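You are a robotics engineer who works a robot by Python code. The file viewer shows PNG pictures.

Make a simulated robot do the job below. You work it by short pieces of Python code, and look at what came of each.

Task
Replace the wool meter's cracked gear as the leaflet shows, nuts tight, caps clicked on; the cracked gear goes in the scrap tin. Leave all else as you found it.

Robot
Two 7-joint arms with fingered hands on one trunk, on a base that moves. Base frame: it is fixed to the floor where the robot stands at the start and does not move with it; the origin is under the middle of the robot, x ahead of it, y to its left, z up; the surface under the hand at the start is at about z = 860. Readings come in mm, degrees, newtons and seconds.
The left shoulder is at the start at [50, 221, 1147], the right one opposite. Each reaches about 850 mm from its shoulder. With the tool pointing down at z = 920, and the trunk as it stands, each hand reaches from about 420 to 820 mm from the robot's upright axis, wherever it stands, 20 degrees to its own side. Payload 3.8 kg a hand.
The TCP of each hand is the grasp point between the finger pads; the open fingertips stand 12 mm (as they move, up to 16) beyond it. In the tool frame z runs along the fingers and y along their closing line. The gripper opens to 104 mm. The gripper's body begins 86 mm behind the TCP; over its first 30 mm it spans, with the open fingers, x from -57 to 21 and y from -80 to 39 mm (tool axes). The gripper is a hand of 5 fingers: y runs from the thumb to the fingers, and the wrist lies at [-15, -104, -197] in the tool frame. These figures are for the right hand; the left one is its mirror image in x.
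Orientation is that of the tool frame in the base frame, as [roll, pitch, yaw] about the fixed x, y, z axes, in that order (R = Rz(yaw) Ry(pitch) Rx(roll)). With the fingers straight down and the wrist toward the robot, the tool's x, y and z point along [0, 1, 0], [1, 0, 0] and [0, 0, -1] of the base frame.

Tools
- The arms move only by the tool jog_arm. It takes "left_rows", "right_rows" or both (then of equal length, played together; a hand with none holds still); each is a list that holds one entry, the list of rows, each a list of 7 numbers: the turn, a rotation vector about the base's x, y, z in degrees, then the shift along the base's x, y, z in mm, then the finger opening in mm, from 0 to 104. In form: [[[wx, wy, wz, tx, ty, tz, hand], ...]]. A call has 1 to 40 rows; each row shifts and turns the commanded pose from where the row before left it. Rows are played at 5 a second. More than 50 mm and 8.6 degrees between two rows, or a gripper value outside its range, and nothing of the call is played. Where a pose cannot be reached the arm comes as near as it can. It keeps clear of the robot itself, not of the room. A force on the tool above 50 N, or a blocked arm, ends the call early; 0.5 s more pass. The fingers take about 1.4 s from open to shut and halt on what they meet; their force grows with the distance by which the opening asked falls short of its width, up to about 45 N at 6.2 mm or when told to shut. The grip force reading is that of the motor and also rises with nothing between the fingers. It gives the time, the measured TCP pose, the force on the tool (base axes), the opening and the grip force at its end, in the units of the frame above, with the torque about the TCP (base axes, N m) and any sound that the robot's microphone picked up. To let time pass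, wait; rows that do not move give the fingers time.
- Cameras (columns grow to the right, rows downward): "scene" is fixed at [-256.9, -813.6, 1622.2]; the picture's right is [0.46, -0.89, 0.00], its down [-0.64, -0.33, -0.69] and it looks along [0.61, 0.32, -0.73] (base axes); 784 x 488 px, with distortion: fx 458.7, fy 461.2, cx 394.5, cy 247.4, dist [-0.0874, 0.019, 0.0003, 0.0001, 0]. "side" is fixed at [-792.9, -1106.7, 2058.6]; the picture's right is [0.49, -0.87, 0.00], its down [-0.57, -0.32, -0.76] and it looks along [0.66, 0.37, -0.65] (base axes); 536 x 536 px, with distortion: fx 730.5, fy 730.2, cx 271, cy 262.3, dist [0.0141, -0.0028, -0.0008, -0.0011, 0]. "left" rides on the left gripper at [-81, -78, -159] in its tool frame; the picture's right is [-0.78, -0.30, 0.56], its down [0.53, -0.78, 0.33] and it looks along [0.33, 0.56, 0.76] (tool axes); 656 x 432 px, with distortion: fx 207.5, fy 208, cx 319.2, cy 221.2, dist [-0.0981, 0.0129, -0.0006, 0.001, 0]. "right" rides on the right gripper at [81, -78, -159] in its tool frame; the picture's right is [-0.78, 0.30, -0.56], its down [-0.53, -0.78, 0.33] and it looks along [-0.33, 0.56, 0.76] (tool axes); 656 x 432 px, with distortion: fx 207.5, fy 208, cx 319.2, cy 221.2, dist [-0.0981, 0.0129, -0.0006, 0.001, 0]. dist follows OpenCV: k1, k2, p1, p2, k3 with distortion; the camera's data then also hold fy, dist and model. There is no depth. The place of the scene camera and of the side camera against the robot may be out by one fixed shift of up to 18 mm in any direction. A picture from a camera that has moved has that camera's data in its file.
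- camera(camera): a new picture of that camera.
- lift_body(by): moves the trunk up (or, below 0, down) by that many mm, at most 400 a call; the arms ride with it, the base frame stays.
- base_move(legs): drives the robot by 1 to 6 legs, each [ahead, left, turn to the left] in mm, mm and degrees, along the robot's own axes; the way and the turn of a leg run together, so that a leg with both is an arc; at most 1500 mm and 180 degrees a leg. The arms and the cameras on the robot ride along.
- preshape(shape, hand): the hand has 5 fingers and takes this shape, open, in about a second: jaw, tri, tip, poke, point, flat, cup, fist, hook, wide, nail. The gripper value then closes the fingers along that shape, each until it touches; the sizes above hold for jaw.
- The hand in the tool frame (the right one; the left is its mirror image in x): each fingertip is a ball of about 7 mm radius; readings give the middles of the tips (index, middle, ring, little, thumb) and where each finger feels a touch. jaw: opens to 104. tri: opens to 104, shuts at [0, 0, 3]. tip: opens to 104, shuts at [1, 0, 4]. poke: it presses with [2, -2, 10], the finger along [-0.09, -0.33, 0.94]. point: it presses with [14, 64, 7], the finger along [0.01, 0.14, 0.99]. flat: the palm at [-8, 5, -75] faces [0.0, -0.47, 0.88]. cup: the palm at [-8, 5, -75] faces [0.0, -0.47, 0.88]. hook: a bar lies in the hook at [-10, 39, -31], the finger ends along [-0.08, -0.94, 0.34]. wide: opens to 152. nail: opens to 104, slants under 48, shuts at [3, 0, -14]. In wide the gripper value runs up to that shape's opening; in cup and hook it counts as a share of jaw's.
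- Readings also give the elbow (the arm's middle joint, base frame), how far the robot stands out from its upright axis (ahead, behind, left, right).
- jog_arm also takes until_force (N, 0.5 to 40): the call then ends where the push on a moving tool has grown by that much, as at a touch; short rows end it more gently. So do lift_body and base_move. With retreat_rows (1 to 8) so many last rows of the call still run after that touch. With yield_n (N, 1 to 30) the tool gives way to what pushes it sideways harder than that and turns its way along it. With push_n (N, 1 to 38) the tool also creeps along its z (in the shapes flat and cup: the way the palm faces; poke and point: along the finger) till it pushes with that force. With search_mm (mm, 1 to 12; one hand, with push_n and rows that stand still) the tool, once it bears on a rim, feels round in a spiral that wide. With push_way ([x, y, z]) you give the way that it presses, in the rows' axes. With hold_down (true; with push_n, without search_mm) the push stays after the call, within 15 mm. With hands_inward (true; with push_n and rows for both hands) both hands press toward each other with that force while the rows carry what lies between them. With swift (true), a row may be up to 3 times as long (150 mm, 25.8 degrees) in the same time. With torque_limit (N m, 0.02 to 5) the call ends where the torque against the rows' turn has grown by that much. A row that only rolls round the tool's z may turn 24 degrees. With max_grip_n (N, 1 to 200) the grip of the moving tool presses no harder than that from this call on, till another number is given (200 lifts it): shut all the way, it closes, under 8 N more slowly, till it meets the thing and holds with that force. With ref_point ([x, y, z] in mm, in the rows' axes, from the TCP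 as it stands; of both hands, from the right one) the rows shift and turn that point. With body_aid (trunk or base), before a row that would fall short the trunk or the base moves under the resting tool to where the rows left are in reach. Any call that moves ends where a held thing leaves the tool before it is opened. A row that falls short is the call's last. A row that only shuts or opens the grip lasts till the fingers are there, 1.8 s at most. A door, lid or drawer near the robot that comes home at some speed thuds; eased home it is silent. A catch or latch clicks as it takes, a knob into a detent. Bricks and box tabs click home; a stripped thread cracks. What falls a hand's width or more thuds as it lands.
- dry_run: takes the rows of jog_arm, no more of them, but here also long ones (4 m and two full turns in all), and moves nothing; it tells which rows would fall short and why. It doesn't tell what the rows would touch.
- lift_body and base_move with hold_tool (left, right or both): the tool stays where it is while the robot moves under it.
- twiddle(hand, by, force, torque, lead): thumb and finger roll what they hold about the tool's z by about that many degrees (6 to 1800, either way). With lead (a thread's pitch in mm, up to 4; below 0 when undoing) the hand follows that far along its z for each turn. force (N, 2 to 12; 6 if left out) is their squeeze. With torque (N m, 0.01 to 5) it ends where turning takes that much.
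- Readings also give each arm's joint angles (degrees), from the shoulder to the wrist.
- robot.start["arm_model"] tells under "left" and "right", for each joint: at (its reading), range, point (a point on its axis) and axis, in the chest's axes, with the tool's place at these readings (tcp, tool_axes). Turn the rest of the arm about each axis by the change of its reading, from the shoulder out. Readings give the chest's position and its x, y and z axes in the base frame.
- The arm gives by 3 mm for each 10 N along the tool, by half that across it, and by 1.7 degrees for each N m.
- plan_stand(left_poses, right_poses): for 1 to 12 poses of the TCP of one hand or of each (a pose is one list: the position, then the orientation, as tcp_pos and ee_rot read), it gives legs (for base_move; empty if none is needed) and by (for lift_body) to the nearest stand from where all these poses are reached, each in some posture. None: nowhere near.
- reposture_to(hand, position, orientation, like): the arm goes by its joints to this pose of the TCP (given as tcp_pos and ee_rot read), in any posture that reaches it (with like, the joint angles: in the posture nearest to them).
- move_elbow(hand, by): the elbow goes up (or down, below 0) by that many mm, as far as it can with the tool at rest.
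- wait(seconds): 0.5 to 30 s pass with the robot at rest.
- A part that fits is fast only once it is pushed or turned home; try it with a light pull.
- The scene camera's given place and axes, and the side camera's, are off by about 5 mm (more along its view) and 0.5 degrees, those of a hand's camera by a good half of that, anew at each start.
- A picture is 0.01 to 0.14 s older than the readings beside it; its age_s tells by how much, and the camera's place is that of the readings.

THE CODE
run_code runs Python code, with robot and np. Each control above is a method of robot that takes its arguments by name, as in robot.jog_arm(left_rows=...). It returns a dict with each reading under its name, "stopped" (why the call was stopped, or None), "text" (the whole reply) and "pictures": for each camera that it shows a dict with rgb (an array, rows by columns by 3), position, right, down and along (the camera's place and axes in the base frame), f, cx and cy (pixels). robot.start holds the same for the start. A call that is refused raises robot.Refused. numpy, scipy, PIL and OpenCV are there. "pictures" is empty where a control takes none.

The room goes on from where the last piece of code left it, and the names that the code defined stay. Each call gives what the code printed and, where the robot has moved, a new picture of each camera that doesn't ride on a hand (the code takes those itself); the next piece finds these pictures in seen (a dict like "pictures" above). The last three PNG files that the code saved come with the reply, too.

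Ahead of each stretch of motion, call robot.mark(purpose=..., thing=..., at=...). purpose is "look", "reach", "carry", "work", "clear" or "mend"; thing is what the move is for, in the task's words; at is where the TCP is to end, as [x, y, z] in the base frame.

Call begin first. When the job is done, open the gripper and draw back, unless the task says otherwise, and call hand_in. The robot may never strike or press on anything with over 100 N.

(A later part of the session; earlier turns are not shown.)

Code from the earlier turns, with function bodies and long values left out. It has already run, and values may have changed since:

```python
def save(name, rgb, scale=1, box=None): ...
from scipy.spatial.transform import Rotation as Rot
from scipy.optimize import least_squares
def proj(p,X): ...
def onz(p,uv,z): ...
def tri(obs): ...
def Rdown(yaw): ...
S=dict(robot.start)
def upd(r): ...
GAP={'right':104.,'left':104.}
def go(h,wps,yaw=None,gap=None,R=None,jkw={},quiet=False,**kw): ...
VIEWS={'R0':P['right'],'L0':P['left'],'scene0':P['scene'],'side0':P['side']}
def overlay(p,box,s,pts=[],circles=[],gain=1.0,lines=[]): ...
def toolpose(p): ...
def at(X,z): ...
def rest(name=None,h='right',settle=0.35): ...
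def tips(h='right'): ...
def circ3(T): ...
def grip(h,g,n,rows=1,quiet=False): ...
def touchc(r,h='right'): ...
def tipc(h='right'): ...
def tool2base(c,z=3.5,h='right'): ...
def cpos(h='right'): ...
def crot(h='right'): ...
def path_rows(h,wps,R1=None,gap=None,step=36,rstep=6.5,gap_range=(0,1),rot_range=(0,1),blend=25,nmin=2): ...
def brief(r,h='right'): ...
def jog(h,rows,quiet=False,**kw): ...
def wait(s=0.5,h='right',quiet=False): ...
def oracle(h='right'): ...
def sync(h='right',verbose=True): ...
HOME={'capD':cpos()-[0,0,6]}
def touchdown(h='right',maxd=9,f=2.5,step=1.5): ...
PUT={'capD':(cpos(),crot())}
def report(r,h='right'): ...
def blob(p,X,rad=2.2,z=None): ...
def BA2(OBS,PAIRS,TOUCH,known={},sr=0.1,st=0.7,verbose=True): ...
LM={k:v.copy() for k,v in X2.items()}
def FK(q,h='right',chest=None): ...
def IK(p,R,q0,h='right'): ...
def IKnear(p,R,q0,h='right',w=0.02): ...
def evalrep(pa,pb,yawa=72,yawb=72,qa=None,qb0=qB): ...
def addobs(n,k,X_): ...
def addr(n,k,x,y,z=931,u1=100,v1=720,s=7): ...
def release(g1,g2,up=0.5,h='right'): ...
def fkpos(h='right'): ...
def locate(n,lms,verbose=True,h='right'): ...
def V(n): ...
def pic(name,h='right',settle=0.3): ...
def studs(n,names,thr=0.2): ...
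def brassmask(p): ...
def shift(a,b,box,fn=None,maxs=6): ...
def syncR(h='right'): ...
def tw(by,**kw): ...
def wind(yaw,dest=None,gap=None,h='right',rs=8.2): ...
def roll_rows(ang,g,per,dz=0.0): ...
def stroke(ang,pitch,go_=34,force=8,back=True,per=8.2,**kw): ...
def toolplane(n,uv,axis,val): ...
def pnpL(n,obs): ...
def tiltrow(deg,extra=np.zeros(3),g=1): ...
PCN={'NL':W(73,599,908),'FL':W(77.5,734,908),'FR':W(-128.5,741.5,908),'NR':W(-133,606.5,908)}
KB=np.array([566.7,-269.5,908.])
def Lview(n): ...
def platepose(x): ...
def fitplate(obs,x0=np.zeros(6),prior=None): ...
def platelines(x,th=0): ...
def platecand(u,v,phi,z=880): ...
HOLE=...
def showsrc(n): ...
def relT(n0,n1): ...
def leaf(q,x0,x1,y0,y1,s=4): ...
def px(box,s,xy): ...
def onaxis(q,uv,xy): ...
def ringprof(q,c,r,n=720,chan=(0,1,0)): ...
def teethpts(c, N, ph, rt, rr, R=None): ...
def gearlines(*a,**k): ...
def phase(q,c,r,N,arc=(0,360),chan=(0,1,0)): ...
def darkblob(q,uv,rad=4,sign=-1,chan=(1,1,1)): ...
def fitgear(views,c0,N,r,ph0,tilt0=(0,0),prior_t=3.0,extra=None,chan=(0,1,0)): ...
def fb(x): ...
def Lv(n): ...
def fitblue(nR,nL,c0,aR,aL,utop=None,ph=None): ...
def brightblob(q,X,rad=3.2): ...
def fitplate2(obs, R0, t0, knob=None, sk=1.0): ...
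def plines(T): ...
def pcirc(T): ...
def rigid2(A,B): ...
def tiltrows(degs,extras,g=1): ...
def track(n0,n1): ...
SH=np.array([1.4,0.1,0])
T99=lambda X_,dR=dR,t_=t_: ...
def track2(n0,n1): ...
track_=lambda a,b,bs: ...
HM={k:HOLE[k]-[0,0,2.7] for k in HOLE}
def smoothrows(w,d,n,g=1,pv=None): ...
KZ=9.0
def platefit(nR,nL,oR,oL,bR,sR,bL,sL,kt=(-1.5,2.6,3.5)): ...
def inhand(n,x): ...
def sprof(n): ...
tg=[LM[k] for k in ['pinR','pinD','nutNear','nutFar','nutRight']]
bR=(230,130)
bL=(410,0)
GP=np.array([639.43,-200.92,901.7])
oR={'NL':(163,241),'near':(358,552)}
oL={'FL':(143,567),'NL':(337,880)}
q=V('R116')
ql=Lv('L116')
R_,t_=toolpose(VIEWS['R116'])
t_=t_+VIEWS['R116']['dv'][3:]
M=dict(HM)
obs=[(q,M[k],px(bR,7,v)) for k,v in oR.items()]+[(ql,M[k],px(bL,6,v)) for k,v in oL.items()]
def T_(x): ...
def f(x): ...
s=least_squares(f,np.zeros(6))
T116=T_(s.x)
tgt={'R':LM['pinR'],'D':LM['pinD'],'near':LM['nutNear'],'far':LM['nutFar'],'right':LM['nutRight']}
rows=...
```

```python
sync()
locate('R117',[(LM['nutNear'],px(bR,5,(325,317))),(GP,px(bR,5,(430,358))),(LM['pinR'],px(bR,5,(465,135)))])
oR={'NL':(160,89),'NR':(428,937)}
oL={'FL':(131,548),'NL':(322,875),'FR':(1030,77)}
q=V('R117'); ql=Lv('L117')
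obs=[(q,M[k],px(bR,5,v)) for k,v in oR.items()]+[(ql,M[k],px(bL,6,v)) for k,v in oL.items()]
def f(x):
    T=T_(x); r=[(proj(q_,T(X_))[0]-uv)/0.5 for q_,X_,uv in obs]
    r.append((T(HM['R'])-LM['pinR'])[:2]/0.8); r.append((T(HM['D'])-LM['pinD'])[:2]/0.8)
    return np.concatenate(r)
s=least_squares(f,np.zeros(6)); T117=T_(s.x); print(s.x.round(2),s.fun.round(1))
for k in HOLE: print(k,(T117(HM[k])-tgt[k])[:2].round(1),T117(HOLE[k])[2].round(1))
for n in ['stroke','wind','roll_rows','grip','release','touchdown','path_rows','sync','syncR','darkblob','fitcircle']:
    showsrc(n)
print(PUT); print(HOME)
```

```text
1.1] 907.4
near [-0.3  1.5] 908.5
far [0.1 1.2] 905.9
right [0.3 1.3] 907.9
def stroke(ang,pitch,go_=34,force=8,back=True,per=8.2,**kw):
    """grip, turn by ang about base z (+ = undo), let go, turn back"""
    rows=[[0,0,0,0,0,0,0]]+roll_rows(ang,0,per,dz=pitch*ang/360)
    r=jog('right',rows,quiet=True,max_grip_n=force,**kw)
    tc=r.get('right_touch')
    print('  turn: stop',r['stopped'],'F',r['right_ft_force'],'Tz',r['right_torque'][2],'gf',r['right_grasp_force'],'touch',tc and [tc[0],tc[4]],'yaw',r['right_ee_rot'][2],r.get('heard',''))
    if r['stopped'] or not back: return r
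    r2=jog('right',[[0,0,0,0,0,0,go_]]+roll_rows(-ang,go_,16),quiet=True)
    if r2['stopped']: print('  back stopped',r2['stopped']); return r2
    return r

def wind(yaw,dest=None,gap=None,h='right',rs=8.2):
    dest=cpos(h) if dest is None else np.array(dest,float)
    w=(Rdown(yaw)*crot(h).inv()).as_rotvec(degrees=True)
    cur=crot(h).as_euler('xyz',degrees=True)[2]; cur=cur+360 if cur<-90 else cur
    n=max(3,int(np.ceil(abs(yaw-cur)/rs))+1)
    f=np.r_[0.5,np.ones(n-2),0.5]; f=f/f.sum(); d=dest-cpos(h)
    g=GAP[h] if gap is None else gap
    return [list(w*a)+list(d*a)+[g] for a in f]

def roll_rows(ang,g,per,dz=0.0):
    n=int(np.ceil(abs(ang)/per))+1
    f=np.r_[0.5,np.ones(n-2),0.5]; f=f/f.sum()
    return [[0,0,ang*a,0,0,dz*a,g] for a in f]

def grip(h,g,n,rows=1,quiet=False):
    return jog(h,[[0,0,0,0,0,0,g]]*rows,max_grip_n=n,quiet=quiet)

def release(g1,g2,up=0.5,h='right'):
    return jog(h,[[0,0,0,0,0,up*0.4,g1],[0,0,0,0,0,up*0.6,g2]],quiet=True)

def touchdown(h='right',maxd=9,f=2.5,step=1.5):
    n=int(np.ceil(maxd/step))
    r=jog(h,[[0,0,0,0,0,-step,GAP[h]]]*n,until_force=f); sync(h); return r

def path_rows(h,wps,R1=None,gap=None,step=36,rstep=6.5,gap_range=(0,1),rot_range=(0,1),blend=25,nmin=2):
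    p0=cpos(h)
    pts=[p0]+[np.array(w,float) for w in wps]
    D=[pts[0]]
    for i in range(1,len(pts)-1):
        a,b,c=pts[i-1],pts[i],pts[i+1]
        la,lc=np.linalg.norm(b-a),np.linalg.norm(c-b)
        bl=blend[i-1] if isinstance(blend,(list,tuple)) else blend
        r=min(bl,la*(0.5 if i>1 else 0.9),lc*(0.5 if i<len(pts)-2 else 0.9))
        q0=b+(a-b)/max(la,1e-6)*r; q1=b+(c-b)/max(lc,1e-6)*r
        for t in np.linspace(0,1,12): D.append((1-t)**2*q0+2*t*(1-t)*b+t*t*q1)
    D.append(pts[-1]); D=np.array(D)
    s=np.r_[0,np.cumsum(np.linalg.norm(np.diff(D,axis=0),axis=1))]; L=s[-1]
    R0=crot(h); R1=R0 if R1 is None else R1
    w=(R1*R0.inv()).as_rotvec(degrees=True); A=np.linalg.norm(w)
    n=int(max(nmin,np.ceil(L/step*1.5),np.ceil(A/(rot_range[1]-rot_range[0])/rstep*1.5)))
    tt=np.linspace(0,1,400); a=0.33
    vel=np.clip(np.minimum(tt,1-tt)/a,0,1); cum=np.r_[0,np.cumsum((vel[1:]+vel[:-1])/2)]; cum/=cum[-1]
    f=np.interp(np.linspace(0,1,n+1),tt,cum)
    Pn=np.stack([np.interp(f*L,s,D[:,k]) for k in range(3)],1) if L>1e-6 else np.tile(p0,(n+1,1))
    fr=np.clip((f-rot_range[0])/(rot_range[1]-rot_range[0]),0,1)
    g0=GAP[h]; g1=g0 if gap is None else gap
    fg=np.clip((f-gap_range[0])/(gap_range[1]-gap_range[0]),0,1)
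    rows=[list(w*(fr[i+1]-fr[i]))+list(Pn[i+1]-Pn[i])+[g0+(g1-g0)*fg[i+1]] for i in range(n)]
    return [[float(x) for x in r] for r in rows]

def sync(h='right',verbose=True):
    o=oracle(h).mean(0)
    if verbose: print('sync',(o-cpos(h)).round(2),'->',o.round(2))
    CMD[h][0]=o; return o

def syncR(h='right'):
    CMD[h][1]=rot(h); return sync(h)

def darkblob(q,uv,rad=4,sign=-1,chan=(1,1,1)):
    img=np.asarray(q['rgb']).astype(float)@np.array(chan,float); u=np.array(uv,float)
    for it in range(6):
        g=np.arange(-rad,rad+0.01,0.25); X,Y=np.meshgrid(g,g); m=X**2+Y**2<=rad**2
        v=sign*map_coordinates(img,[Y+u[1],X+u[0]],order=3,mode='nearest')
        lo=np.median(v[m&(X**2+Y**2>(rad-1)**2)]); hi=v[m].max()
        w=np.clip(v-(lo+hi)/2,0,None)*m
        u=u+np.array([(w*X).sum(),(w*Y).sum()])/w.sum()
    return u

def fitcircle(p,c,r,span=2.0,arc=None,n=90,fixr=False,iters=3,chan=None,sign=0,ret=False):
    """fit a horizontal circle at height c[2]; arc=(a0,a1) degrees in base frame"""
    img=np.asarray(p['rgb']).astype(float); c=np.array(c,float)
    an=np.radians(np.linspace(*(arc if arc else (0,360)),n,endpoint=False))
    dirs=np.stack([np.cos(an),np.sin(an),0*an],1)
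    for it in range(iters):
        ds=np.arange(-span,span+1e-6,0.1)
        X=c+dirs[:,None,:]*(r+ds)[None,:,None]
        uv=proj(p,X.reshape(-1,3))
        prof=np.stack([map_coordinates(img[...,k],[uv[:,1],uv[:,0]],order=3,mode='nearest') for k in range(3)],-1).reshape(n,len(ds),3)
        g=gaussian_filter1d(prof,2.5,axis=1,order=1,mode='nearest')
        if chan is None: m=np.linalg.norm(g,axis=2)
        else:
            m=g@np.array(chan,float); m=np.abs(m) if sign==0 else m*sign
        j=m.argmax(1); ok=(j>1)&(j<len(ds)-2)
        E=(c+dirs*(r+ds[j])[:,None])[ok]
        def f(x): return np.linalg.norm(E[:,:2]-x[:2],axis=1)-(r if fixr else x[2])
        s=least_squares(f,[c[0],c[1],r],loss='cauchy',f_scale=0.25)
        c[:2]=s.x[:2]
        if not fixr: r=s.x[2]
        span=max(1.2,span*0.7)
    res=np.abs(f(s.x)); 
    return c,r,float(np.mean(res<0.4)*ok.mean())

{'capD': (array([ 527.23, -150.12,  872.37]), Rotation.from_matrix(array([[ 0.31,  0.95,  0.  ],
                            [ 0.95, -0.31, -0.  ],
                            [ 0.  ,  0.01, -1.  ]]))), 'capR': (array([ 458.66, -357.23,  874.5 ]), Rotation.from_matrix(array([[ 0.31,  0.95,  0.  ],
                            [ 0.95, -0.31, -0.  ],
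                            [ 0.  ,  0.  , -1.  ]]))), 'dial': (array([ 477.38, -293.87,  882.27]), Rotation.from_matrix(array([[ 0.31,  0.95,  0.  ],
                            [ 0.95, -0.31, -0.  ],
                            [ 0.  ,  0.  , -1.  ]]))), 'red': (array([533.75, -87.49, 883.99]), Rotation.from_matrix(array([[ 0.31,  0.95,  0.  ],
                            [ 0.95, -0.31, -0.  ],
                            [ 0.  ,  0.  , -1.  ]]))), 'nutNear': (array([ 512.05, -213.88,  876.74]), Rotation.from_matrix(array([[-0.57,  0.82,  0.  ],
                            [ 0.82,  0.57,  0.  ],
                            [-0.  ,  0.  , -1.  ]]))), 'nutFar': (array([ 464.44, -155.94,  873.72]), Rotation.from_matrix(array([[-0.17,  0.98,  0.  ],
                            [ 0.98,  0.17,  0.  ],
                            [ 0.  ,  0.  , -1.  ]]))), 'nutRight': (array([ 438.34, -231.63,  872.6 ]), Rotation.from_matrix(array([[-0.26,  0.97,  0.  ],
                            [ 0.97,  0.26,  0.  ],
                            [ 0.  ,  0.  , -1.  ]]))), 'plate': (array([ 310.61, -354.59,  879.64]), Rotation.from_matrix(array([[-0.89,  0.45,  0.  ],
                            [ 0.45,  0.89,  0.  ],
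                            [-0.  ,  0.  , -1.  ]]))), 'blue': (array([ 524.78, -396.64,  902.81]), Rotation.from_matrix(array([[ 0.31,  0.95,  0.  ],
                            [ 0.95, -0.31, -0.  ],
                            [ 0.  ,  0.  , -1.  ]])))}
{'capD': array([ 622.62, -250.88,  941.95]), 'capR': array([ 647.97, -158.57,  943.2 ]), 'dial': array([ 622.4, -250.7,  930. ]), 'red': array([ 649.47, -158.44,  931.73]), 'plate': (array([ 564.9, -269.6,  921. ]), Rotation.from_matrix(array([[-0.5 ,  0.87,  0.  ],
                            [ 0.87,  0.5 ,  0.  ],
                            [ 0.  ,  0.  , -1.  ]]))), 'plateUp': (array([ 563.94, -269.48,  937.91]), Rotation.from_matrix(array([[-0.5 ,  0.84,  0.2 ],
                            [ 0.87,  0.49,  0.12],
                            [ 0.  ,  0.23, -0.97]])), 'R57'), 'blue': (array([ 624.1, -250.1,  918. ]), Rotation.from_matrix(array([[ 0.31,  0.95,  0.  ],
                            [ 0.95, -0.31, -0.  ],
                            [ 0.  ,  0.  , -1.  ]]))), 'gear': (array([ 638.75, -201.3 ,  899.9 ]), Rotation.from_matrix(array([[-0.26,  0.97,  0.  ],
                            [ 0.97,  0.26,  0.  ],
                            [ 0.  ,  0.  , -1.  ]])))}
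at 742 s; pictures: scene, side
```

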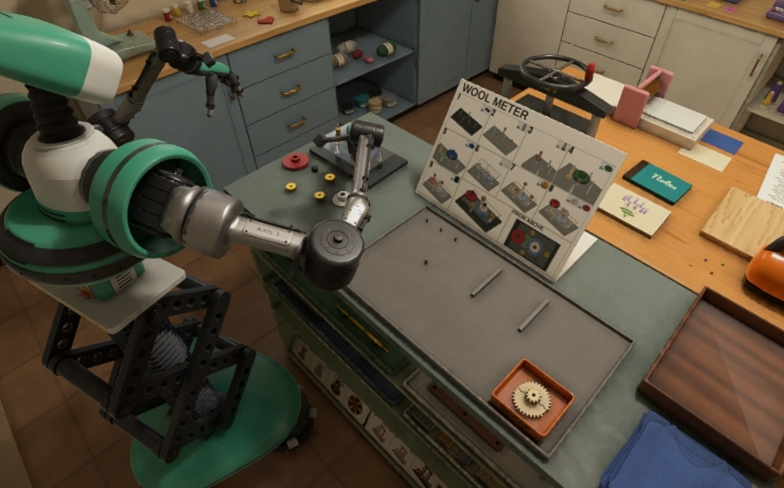

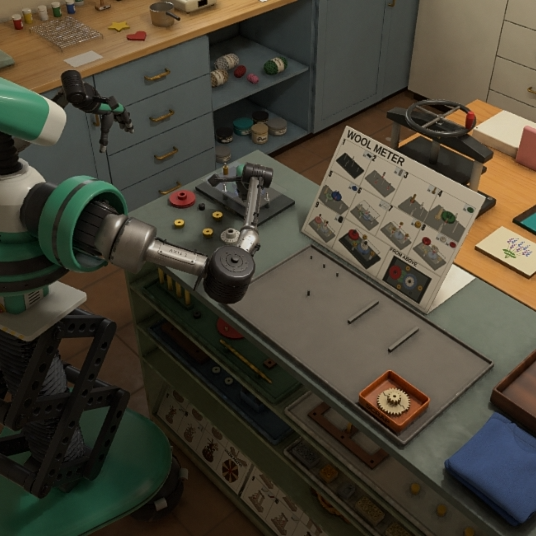

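```python
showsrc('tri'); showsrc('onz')
q=V('R114'); ql=Lv('L114')
uR=darkblob(q,px((200,100),5,(62,850)),4); uL=darkblob(ql,px((380,0),6,(1204,906)),5)
print(uR,uL,tri([q,ql],[uR,uL]) if True else 0)
```

```text
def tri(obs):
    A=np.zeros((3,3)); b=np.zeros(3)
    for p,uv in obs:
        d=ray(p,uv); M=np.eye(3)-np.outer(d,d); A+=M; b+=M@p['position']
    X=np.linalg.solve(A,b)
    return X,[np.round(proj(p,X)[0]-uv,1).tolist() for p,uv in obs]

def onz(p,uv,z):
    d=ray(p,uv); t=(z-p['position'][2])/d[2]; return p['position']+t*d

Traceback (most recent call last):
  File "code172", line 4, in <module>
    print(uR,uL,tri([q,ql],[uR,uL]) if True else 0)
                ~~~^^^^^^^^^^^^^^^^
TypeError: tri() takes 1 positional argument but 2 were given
at 742 s; pictures: none, as the robot has not moved
```

```python
print('B',tri([(q,uR),(ql,uL)]),onz(q,uR,876.5),onz(ql,uL,876.5))
q3=V('R113'); ql3=Lv('L113')
uR=darkblob(q3,px((150,60),4,(437,595)),4); uL=darkblob(ql3,px((400,60),4,(721,692)),5)
print('A',tri([(q3,uR),(ql3,uL)]),onz(q3,uR,876.5),onz(ql3,uL,876.5))
uR=darkblob(q3,px((150,60),4,(604,840)),4); print('C',onz(q3,uR,876.5))
save('a.png',VIEWS['R117']['rgb'],2); save('b.png',VIEWS['L117']['rgb'],2)
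for y in (130,150,170):
    for P in ([512,-216.6,874],[433.7,-145.5,874],[437.3,-233.5,874]):
        w=(Rdown(y)*crot().inv()).as_rotvec(degrees=True)
        d=robot.dry_run(right_rows=[[[*map(float,w),*map(float,np.array(P)-cpos()),40]]])
        print(y,P,d['text'][:150].replace('\n',' '))
```

```text
B (array([ 511.85, -216.26,  877.95]), [[0.3, -0.1], [0.2, 0.2]]) [ 512.08 -215.93  876.5 ] [ 512.61 -217.41  876.5 ]
A (array([ 433.65, -145.4 ,  876.73]), [[-0.1, -0.0], [0.0, -0.1]]) [ 433.96 -145.34  876.5 ] [ 433.59 -145.43  876.5 ]
C [ 437.25 -233.43  876.5 ]
130 [512, -216.6, 874] every row is in reach right fingertips at the last pose, as now bent (base frame): [[511.0, -205.0, 871.0], [526.0, -218.0, 870.0], [524.0, -239.0, 93
130 [433.7, -145.5, 874] every row is in reach right fingertips at the last pose, as now bent (base frame): [[433.0, -134.0, 871.0], [448.0, -147.0, 870.0], [446.0, -168.0, 93
130 [437.3, -233.5, 874] every row is in reach right fingertips at the last pose, as now bent (base frame): [[437.0, -222.0, 871.0], [451.0, -235.0, 870.0], [450.0, -256.0, 93
150 [512, -216.6, 874] every row is in reach right fingertips at the last pose, as now bent (base frame): [[508.0, -206.0, 871.0], [526.0, -213.0, 870.0], [531.0, -234.0, 93
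150 [433.7, -145.5, 874] every row is in reach right fingertips at the last pose, as now bent (base frame): [[429.0, -135.0, 871.0], [447.0, -142.0, 870.0], [453.0, -163.0, 93
150 [437.3, -233.5, 874] every row is in reach right fingertips at the last pose, as now bent (base frame): [[433.0, -223.0, 871.0], [451.0, -230.0, 870.0], [457.0, -251.0, 93
170 [512, -216.6, 874] every row is in reach right fingertips at the last pose, as now bent (base frame): [[504.0, -208.0, 871.0], [523.0, -209.0, 870.0], [536.0, -226.0, 93
170 [433.7, -145.5, 874] every row is in reach right fingertips at the last pose, as now bent (base frame): [[426.0, -137.0, 871.0], [445.0, -138.0, 870.0], [458.0, -155.0, 93
170 [437.3, -233.5, 874] every row is in reach right fingertips at the last pose, as now bent (base frame): [[430.0, -225.0, 871.0], [449.0, -226.0, 870.0], [461.0, -243.0, 93
at 742 s; pictures: scene, side, a.png, b.png
```

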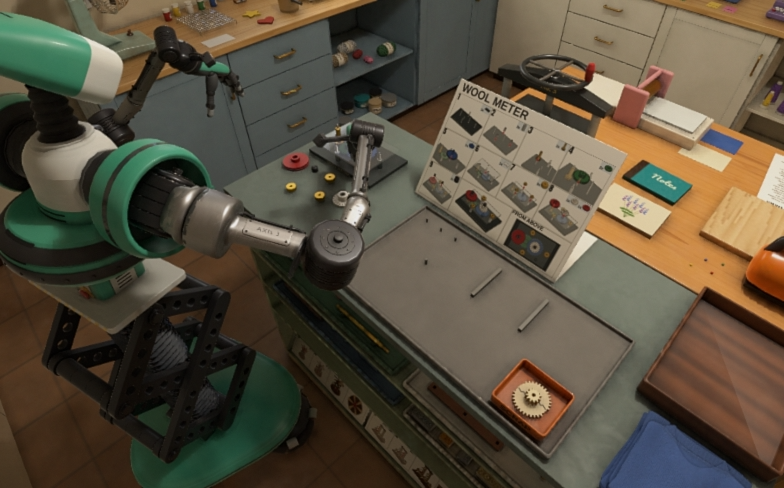

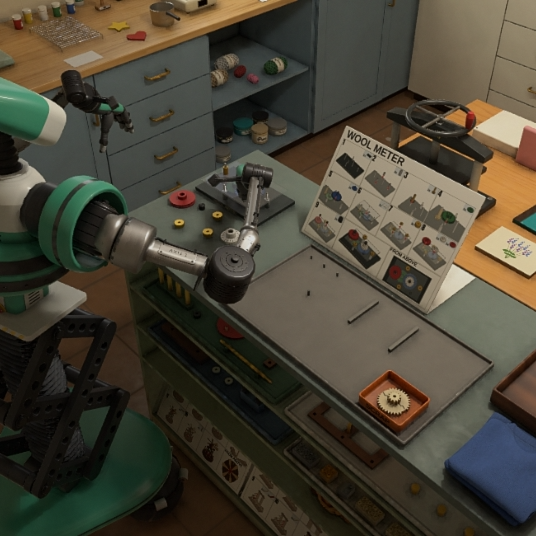

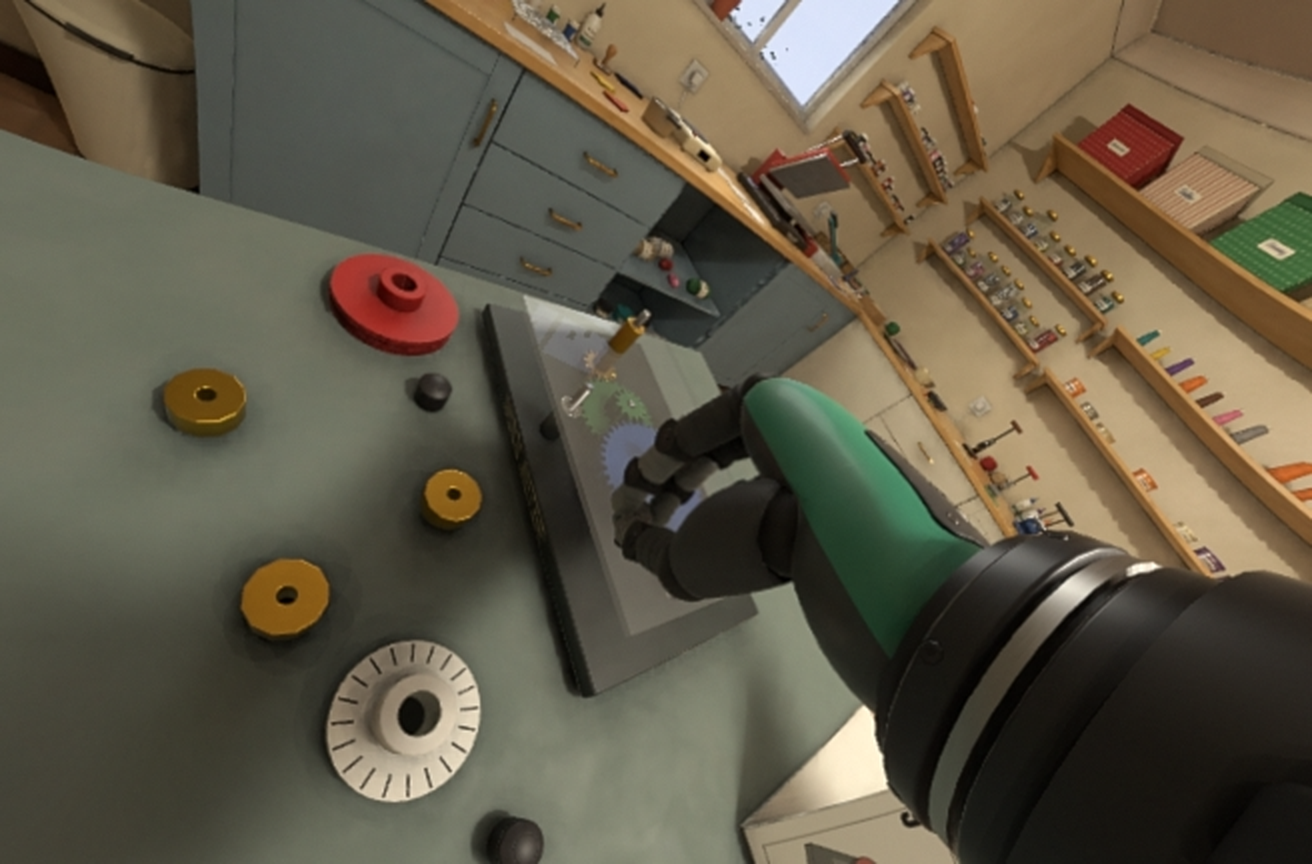

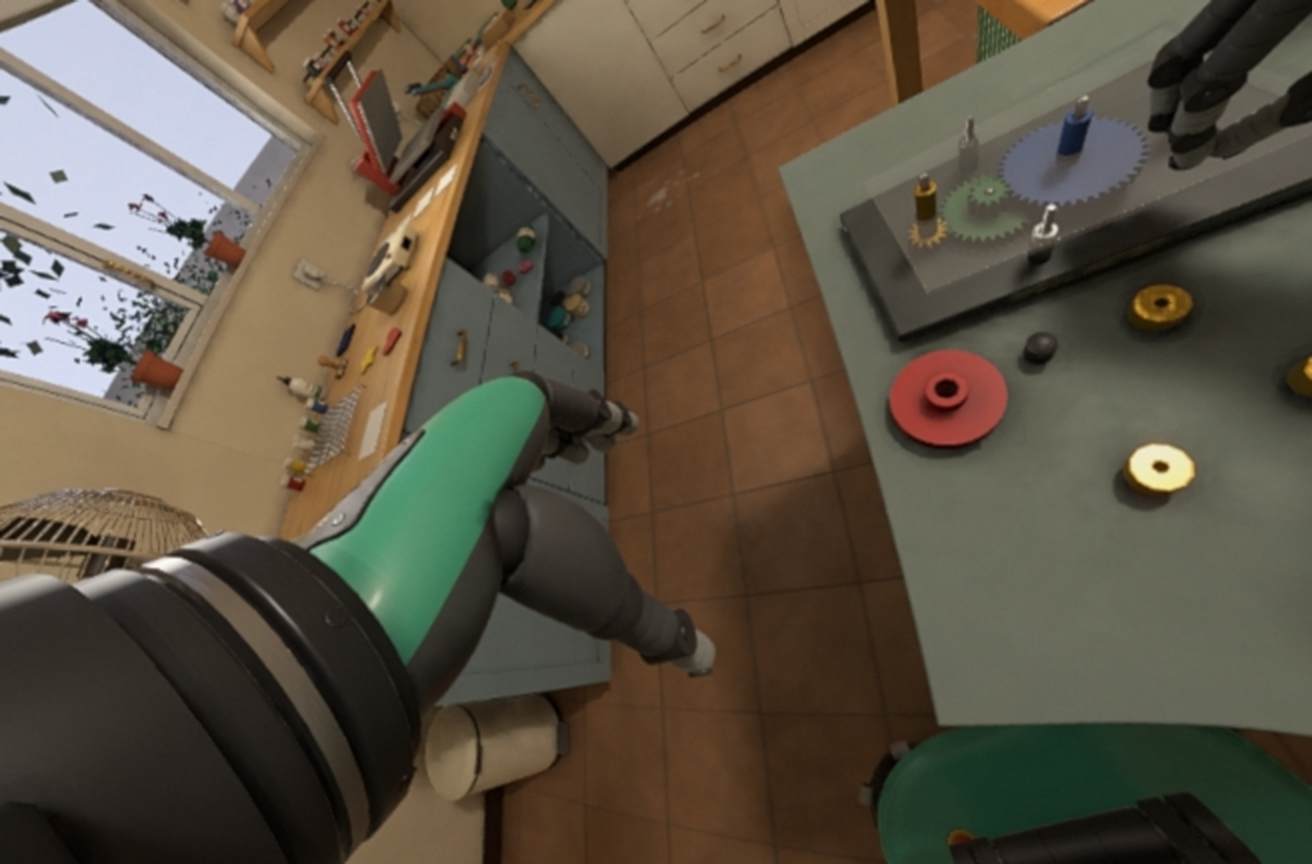

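```python
NB=np.array([511.95,-216.2,876.6]); NA=np.array([433.65,-145.4,876.6]); NC=np.array([437.25,-233.4,876.6])
robot.mark(purpose='clear',thing='clear plate',at=[560.0,-268.0,950.0])
r=jog('right',[[0,0,0,0,0,0.8,14],[0,0,0,0,0,2.5,26]])
robot.mark(purpose='reach',thing='nut',at=[512.0,-216.0,874.0])
p=cpos()
r=go('right',[p+[-2,0,30],[NB[0],NB[1],932]],yaw=140,gap=50,rot_range=(0.15,1),gap_range=(0.2,1),blend=20)
r=upd(robot.preshape(shape='tip',hand='right')); GAP['right']=104
pic('R118'); pic('L118','left',0)
save('a.png',VIEWS['R118']['rgb'],3,(150,100,450,350)); save('b.png',VIEWS['L118']['rgb'],5,(410,0,656,200)); save('c.png',robot.camera(camera='scene')['pictures']['scene']['rgb'],8,(290,110,420,210))
```

```text
t 743.4 stop: None | pos [562.5, -269.8, 926.1] cmd [563.0, -270.1, 926.3] rot [165.8, -0.2, 128.0] F [0.4, 0.1, -0.5] T [-0.02, 0.0, -0.02] gap 26.9 gf 0.1
    tips [[8.9, 19.3, 4.1], [-7.9, 20.0, 4.1], [-0.4, -22.3, 3.1]] {}
t 745.1 stop: None | pos [512.5, -217.7, 931.1] cmd [512.0, -216.2, 932.0] rot [-179.7, 0.0, 140.1] F [-0.6, -0.1, 0.5] T [-0.03, 0.02, 0.02] gap 48.1 gf 0.1
    tips [[8.8, 32.3, 4.0], [-8.5, 32.3, 3.5], [0.1, -32.9, 2.8]] {}
at 746 s; pictures: scene, side, a.png, b.png, c.png
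```

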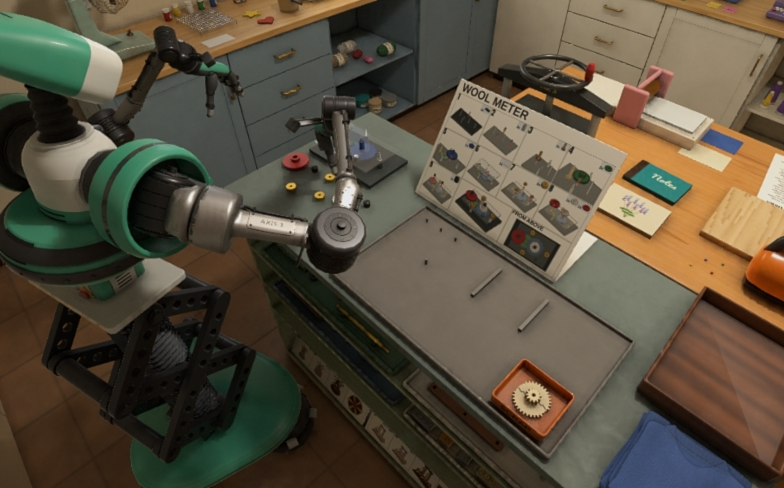

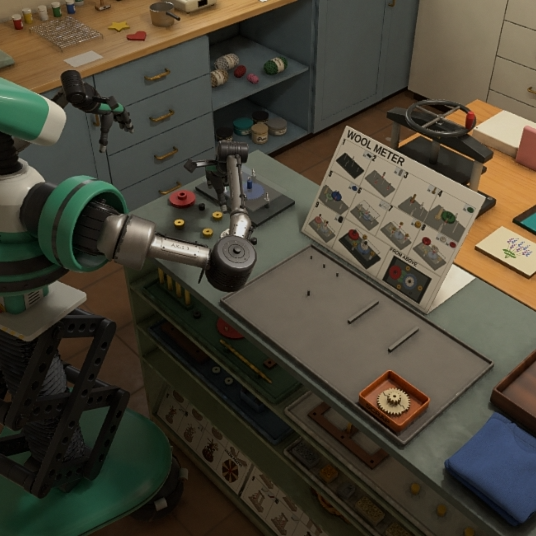

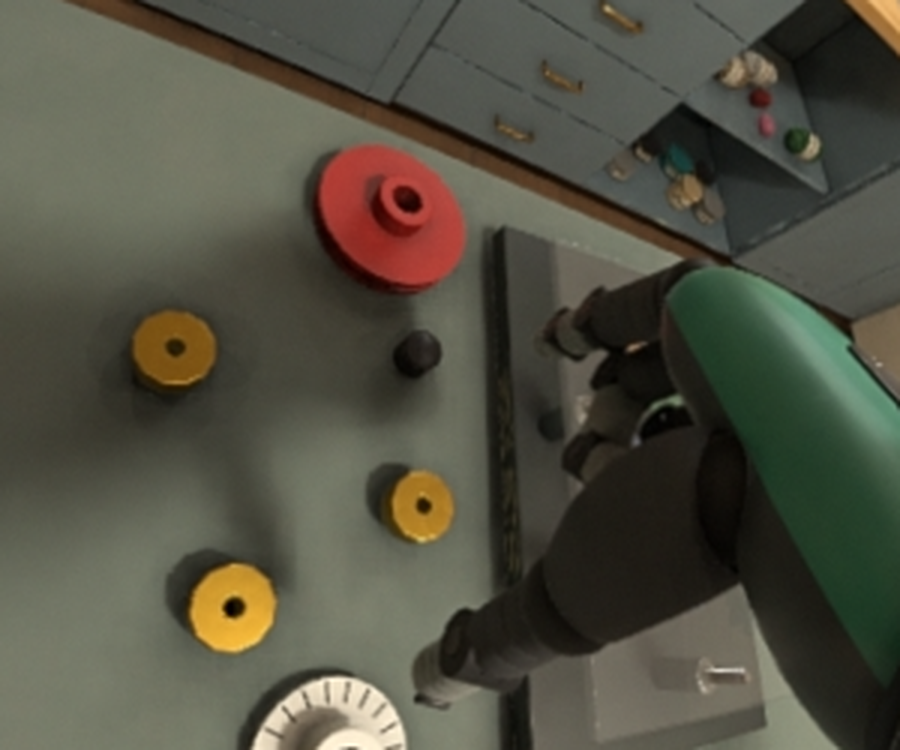

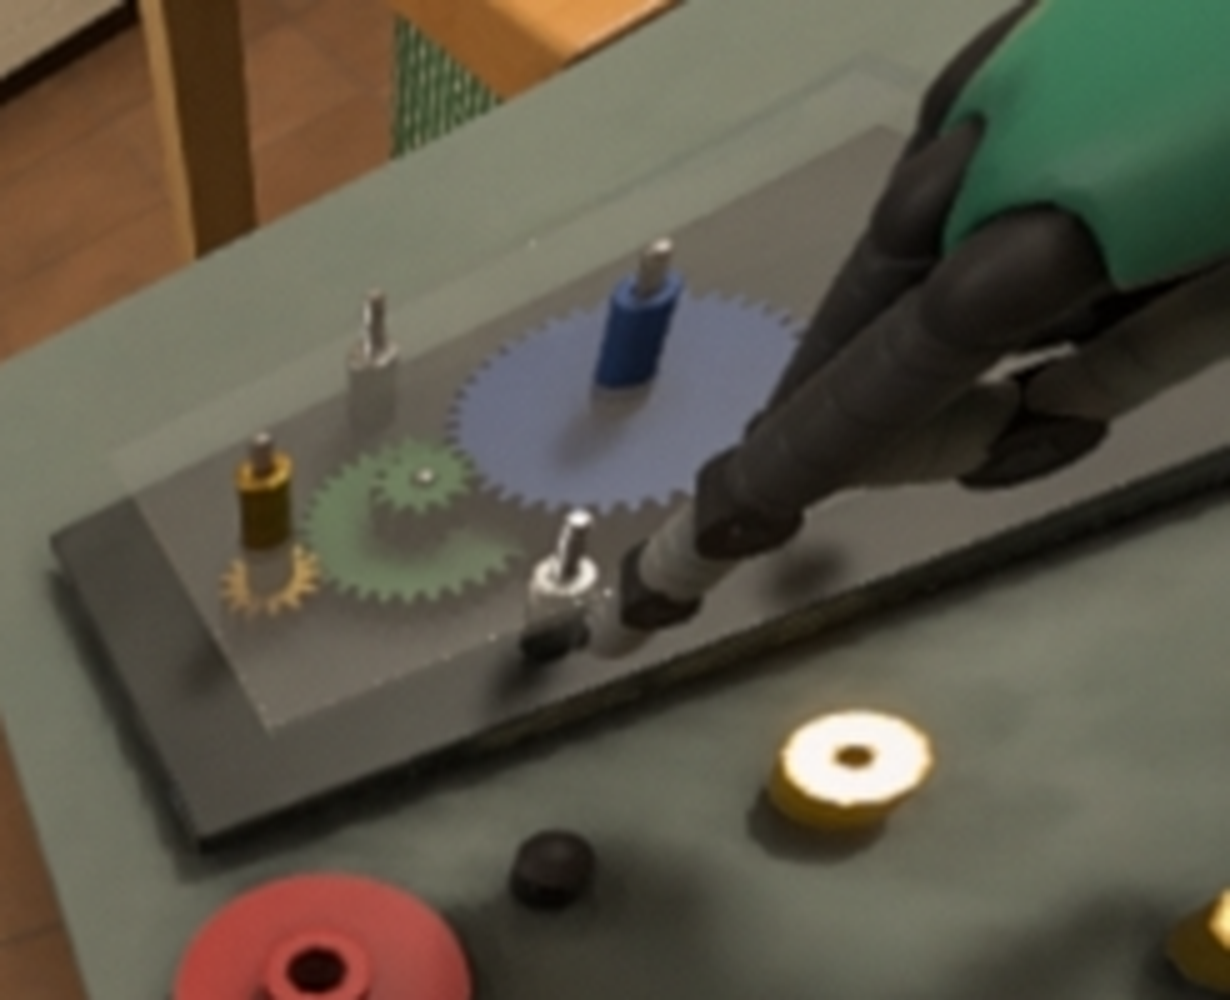

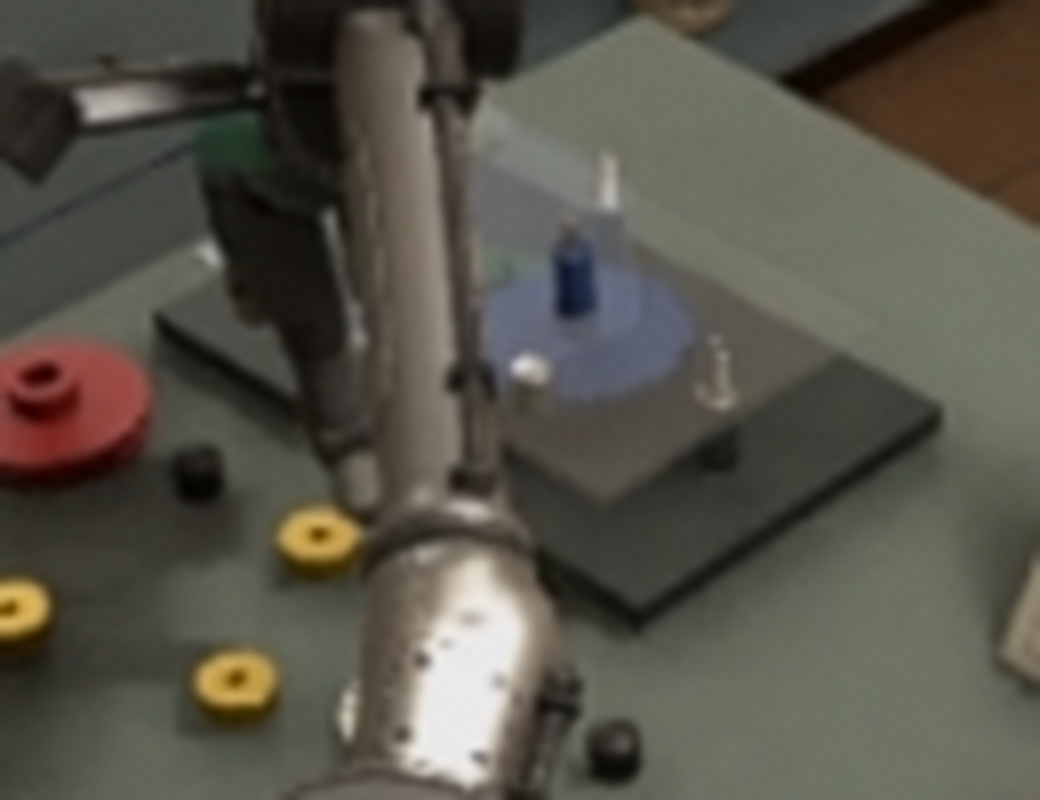

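```python
q=V('R118'); b=(150,100)
lms=[(X,darkblob(q,px(b,3,xy),4)) for X,xy in [(NB,(424,506)),(NA,(176,347)),(NC,(233,606))]]
t=locate('R118',lms+[(LM['nutRight'],px(b,3,(745,675)))])
q=V('R118')
for X,uv in lms: print(onz(q,uv,876.6).round(2))
ql=Lv('L118'); uL=darkblob(ql,px((410,0),5,(855,756)),5); print(tri([(q,lms[0][1]),(ql,uL)]))
print(robot.start is not None, S['right_fingertips'] if isinstance(S,dict) and 'right_fingertips' in S else '')
```

```text
R118 true tcp [ 511.65 -218.05  932.11] cmd [ 511.95 -216.2   932.  ] err [-0.3  -1.85  0.11] res [[-0.2, -0.3], [-0.0, 0.1], [-0.0, 0.1], [0.4, 0.4]]
[ 512.15 -216.55  876.6 ]
[ 433.66 -145.32  876.6 ]
[ 437.29 -233.36  876.6 ]
(array([ 512.01, -216.61,  877.19]), [[0.1, 0.0], [0.0, 0.1]])
True [[0.6, 58.4, 1.9], [-9.0, -3.2, -41.0], [-25.5, -6.9, -54.4], [-37.5, -9.1, -62.3], [-0.6, -59.2, 2.1]]
at 746 s; pictures: none, as the robot has not moved
```

```python
NOFF=np.array([0.5,-0.6,0])
NB=np.array([512.05,-216.45,876.6])
tg_=NB-Rdown(140).apply(NOFF)+[0,0.9,0]; tg_[2]=874.0
r=go('right',[tg_],gap=38,gap_range=(0,0.55),step=14)
pic('R119'); pic('L119','left',0)
q=V('R119')
lms=[(X,darkblob(q,proj(q,X)[0],4)) for X in (NA,NC)]
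t=locate('R119',lms)
overlay(V('R119'),(220,180,380,340),6,circles=[(NB,13.1)],pts=[NA,NB,NC]).save('a.png')
```

```text
t 747.9 stop: None | pos [512.4, -216.7, 873.2] cmd [512.8, -215.4, 874.0] rot [-179.8, -0.1, 140.1] F [0.7, 0.9, 0.3] T [0.01, 0.03, 0.01] gap 33.8 gf 0.1
    tips [[1.2, 20.3, 3.1], [-9.4, -3.2, -47.9], [0.1, -23.3, 2.2]] {}
R119 true tcp [ 512.7  -216.73  873.46] cmd [ 512.82 -215.41  874.  ] err [-0.12 -1.32 -0.54] res [[-0.3, 0.1], [0.9, 0.0]]
at 748 s; pictures: scene, side, a.png
```

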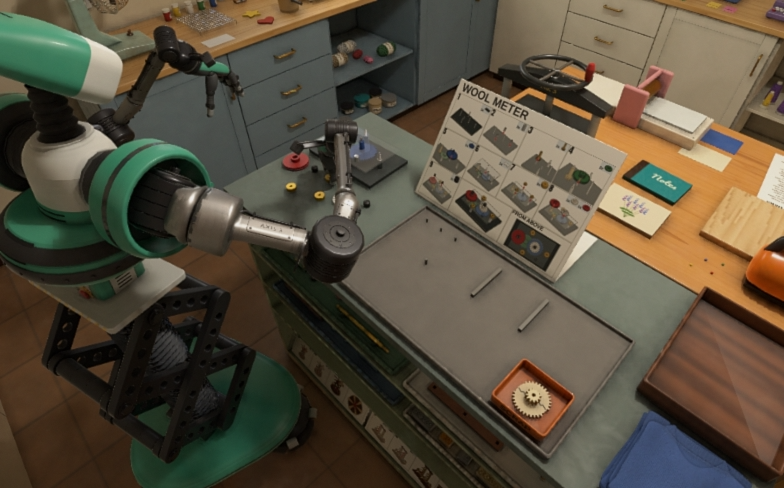

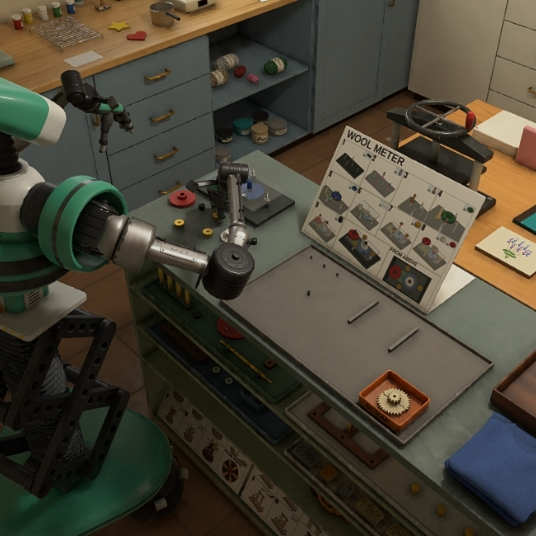

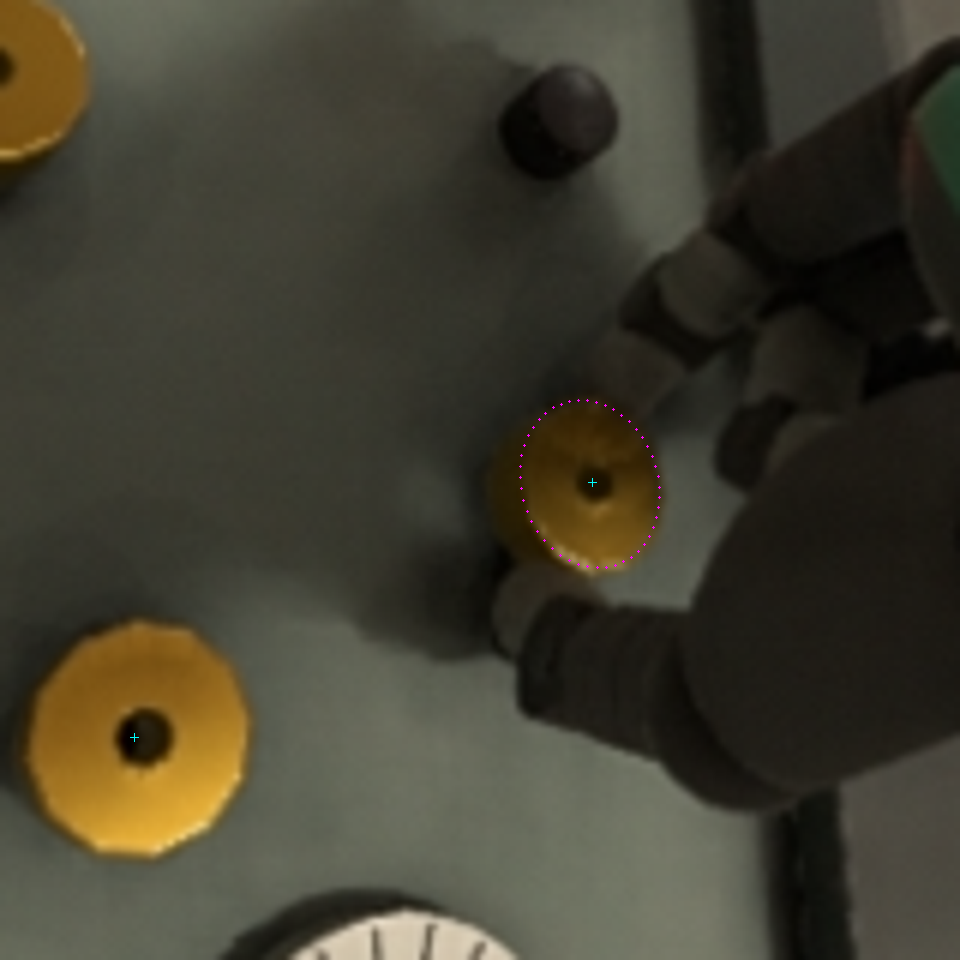

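```python
r=grip('right',0,8)
robot.mark(purpose='carry',thing='nut',at=[585.0,-196.0,927.0])
p=cpos(); T_n=LM['nutNear']-Rdown(140).apply(NOFF); T_n[2]=941.5
r=go('right',[[p[0],p[1],948],[T_n[0],T_n[1],950],T_n],blend=[40,8],step=26)
pic('R120'); pic('L120','left',0)
overlay(V('R120'),(240,160,380,330),6,pts=[LM['nutNear'],LM['pinR'],GP]).save('a.png')
overlay(Lv('L120'),(480,40,580,140),10,pts=[LM['nutNear'],LM['pinR'],GP]).save('b.png')
```

```text
t 749.4 stop: None | pos [512.4, -216.9, 873.4] cmd [512.8, -215.4, 874.0] rot [-179.8, -0.1, 140.1] F [0.0, 0.1, 0.9] T [0.04, -0.03, 0.02] gap 25.5 gf 6.8
    tips [[-0.5, 17.5, 3.8], [-9.0, -4.1, -51.3], [-0.8, -18.3, 2.5]] {'right_mean force': [0.12, 0.07, 0.12], 'right_touch': [[1.6, 13.2, 3.2], None, None, None, [0.3, -12.6, 2.0]]}
t 751.6 stop: None | pos [585.7, -196.7, 939.8] cmd [585.0, -196.0, 941.5] rot [-179.8, -0.1, 140.1] F [-0.4, -0.4, -0.6] T [0.0, -0.03, -0.03] gap 21.3 gf 8.0
    tips [[-0.5, 17.5, 3.8], [-8.7, -2.2, -58.3], [0.3, -18.3, 3.8]] {'right_touch': [[1.7, 12.6, 4.4], None, None, None, [1.6, -13.0, 3.2]]}
at 752 s; pictures: scene, side, a.png, b.png
```

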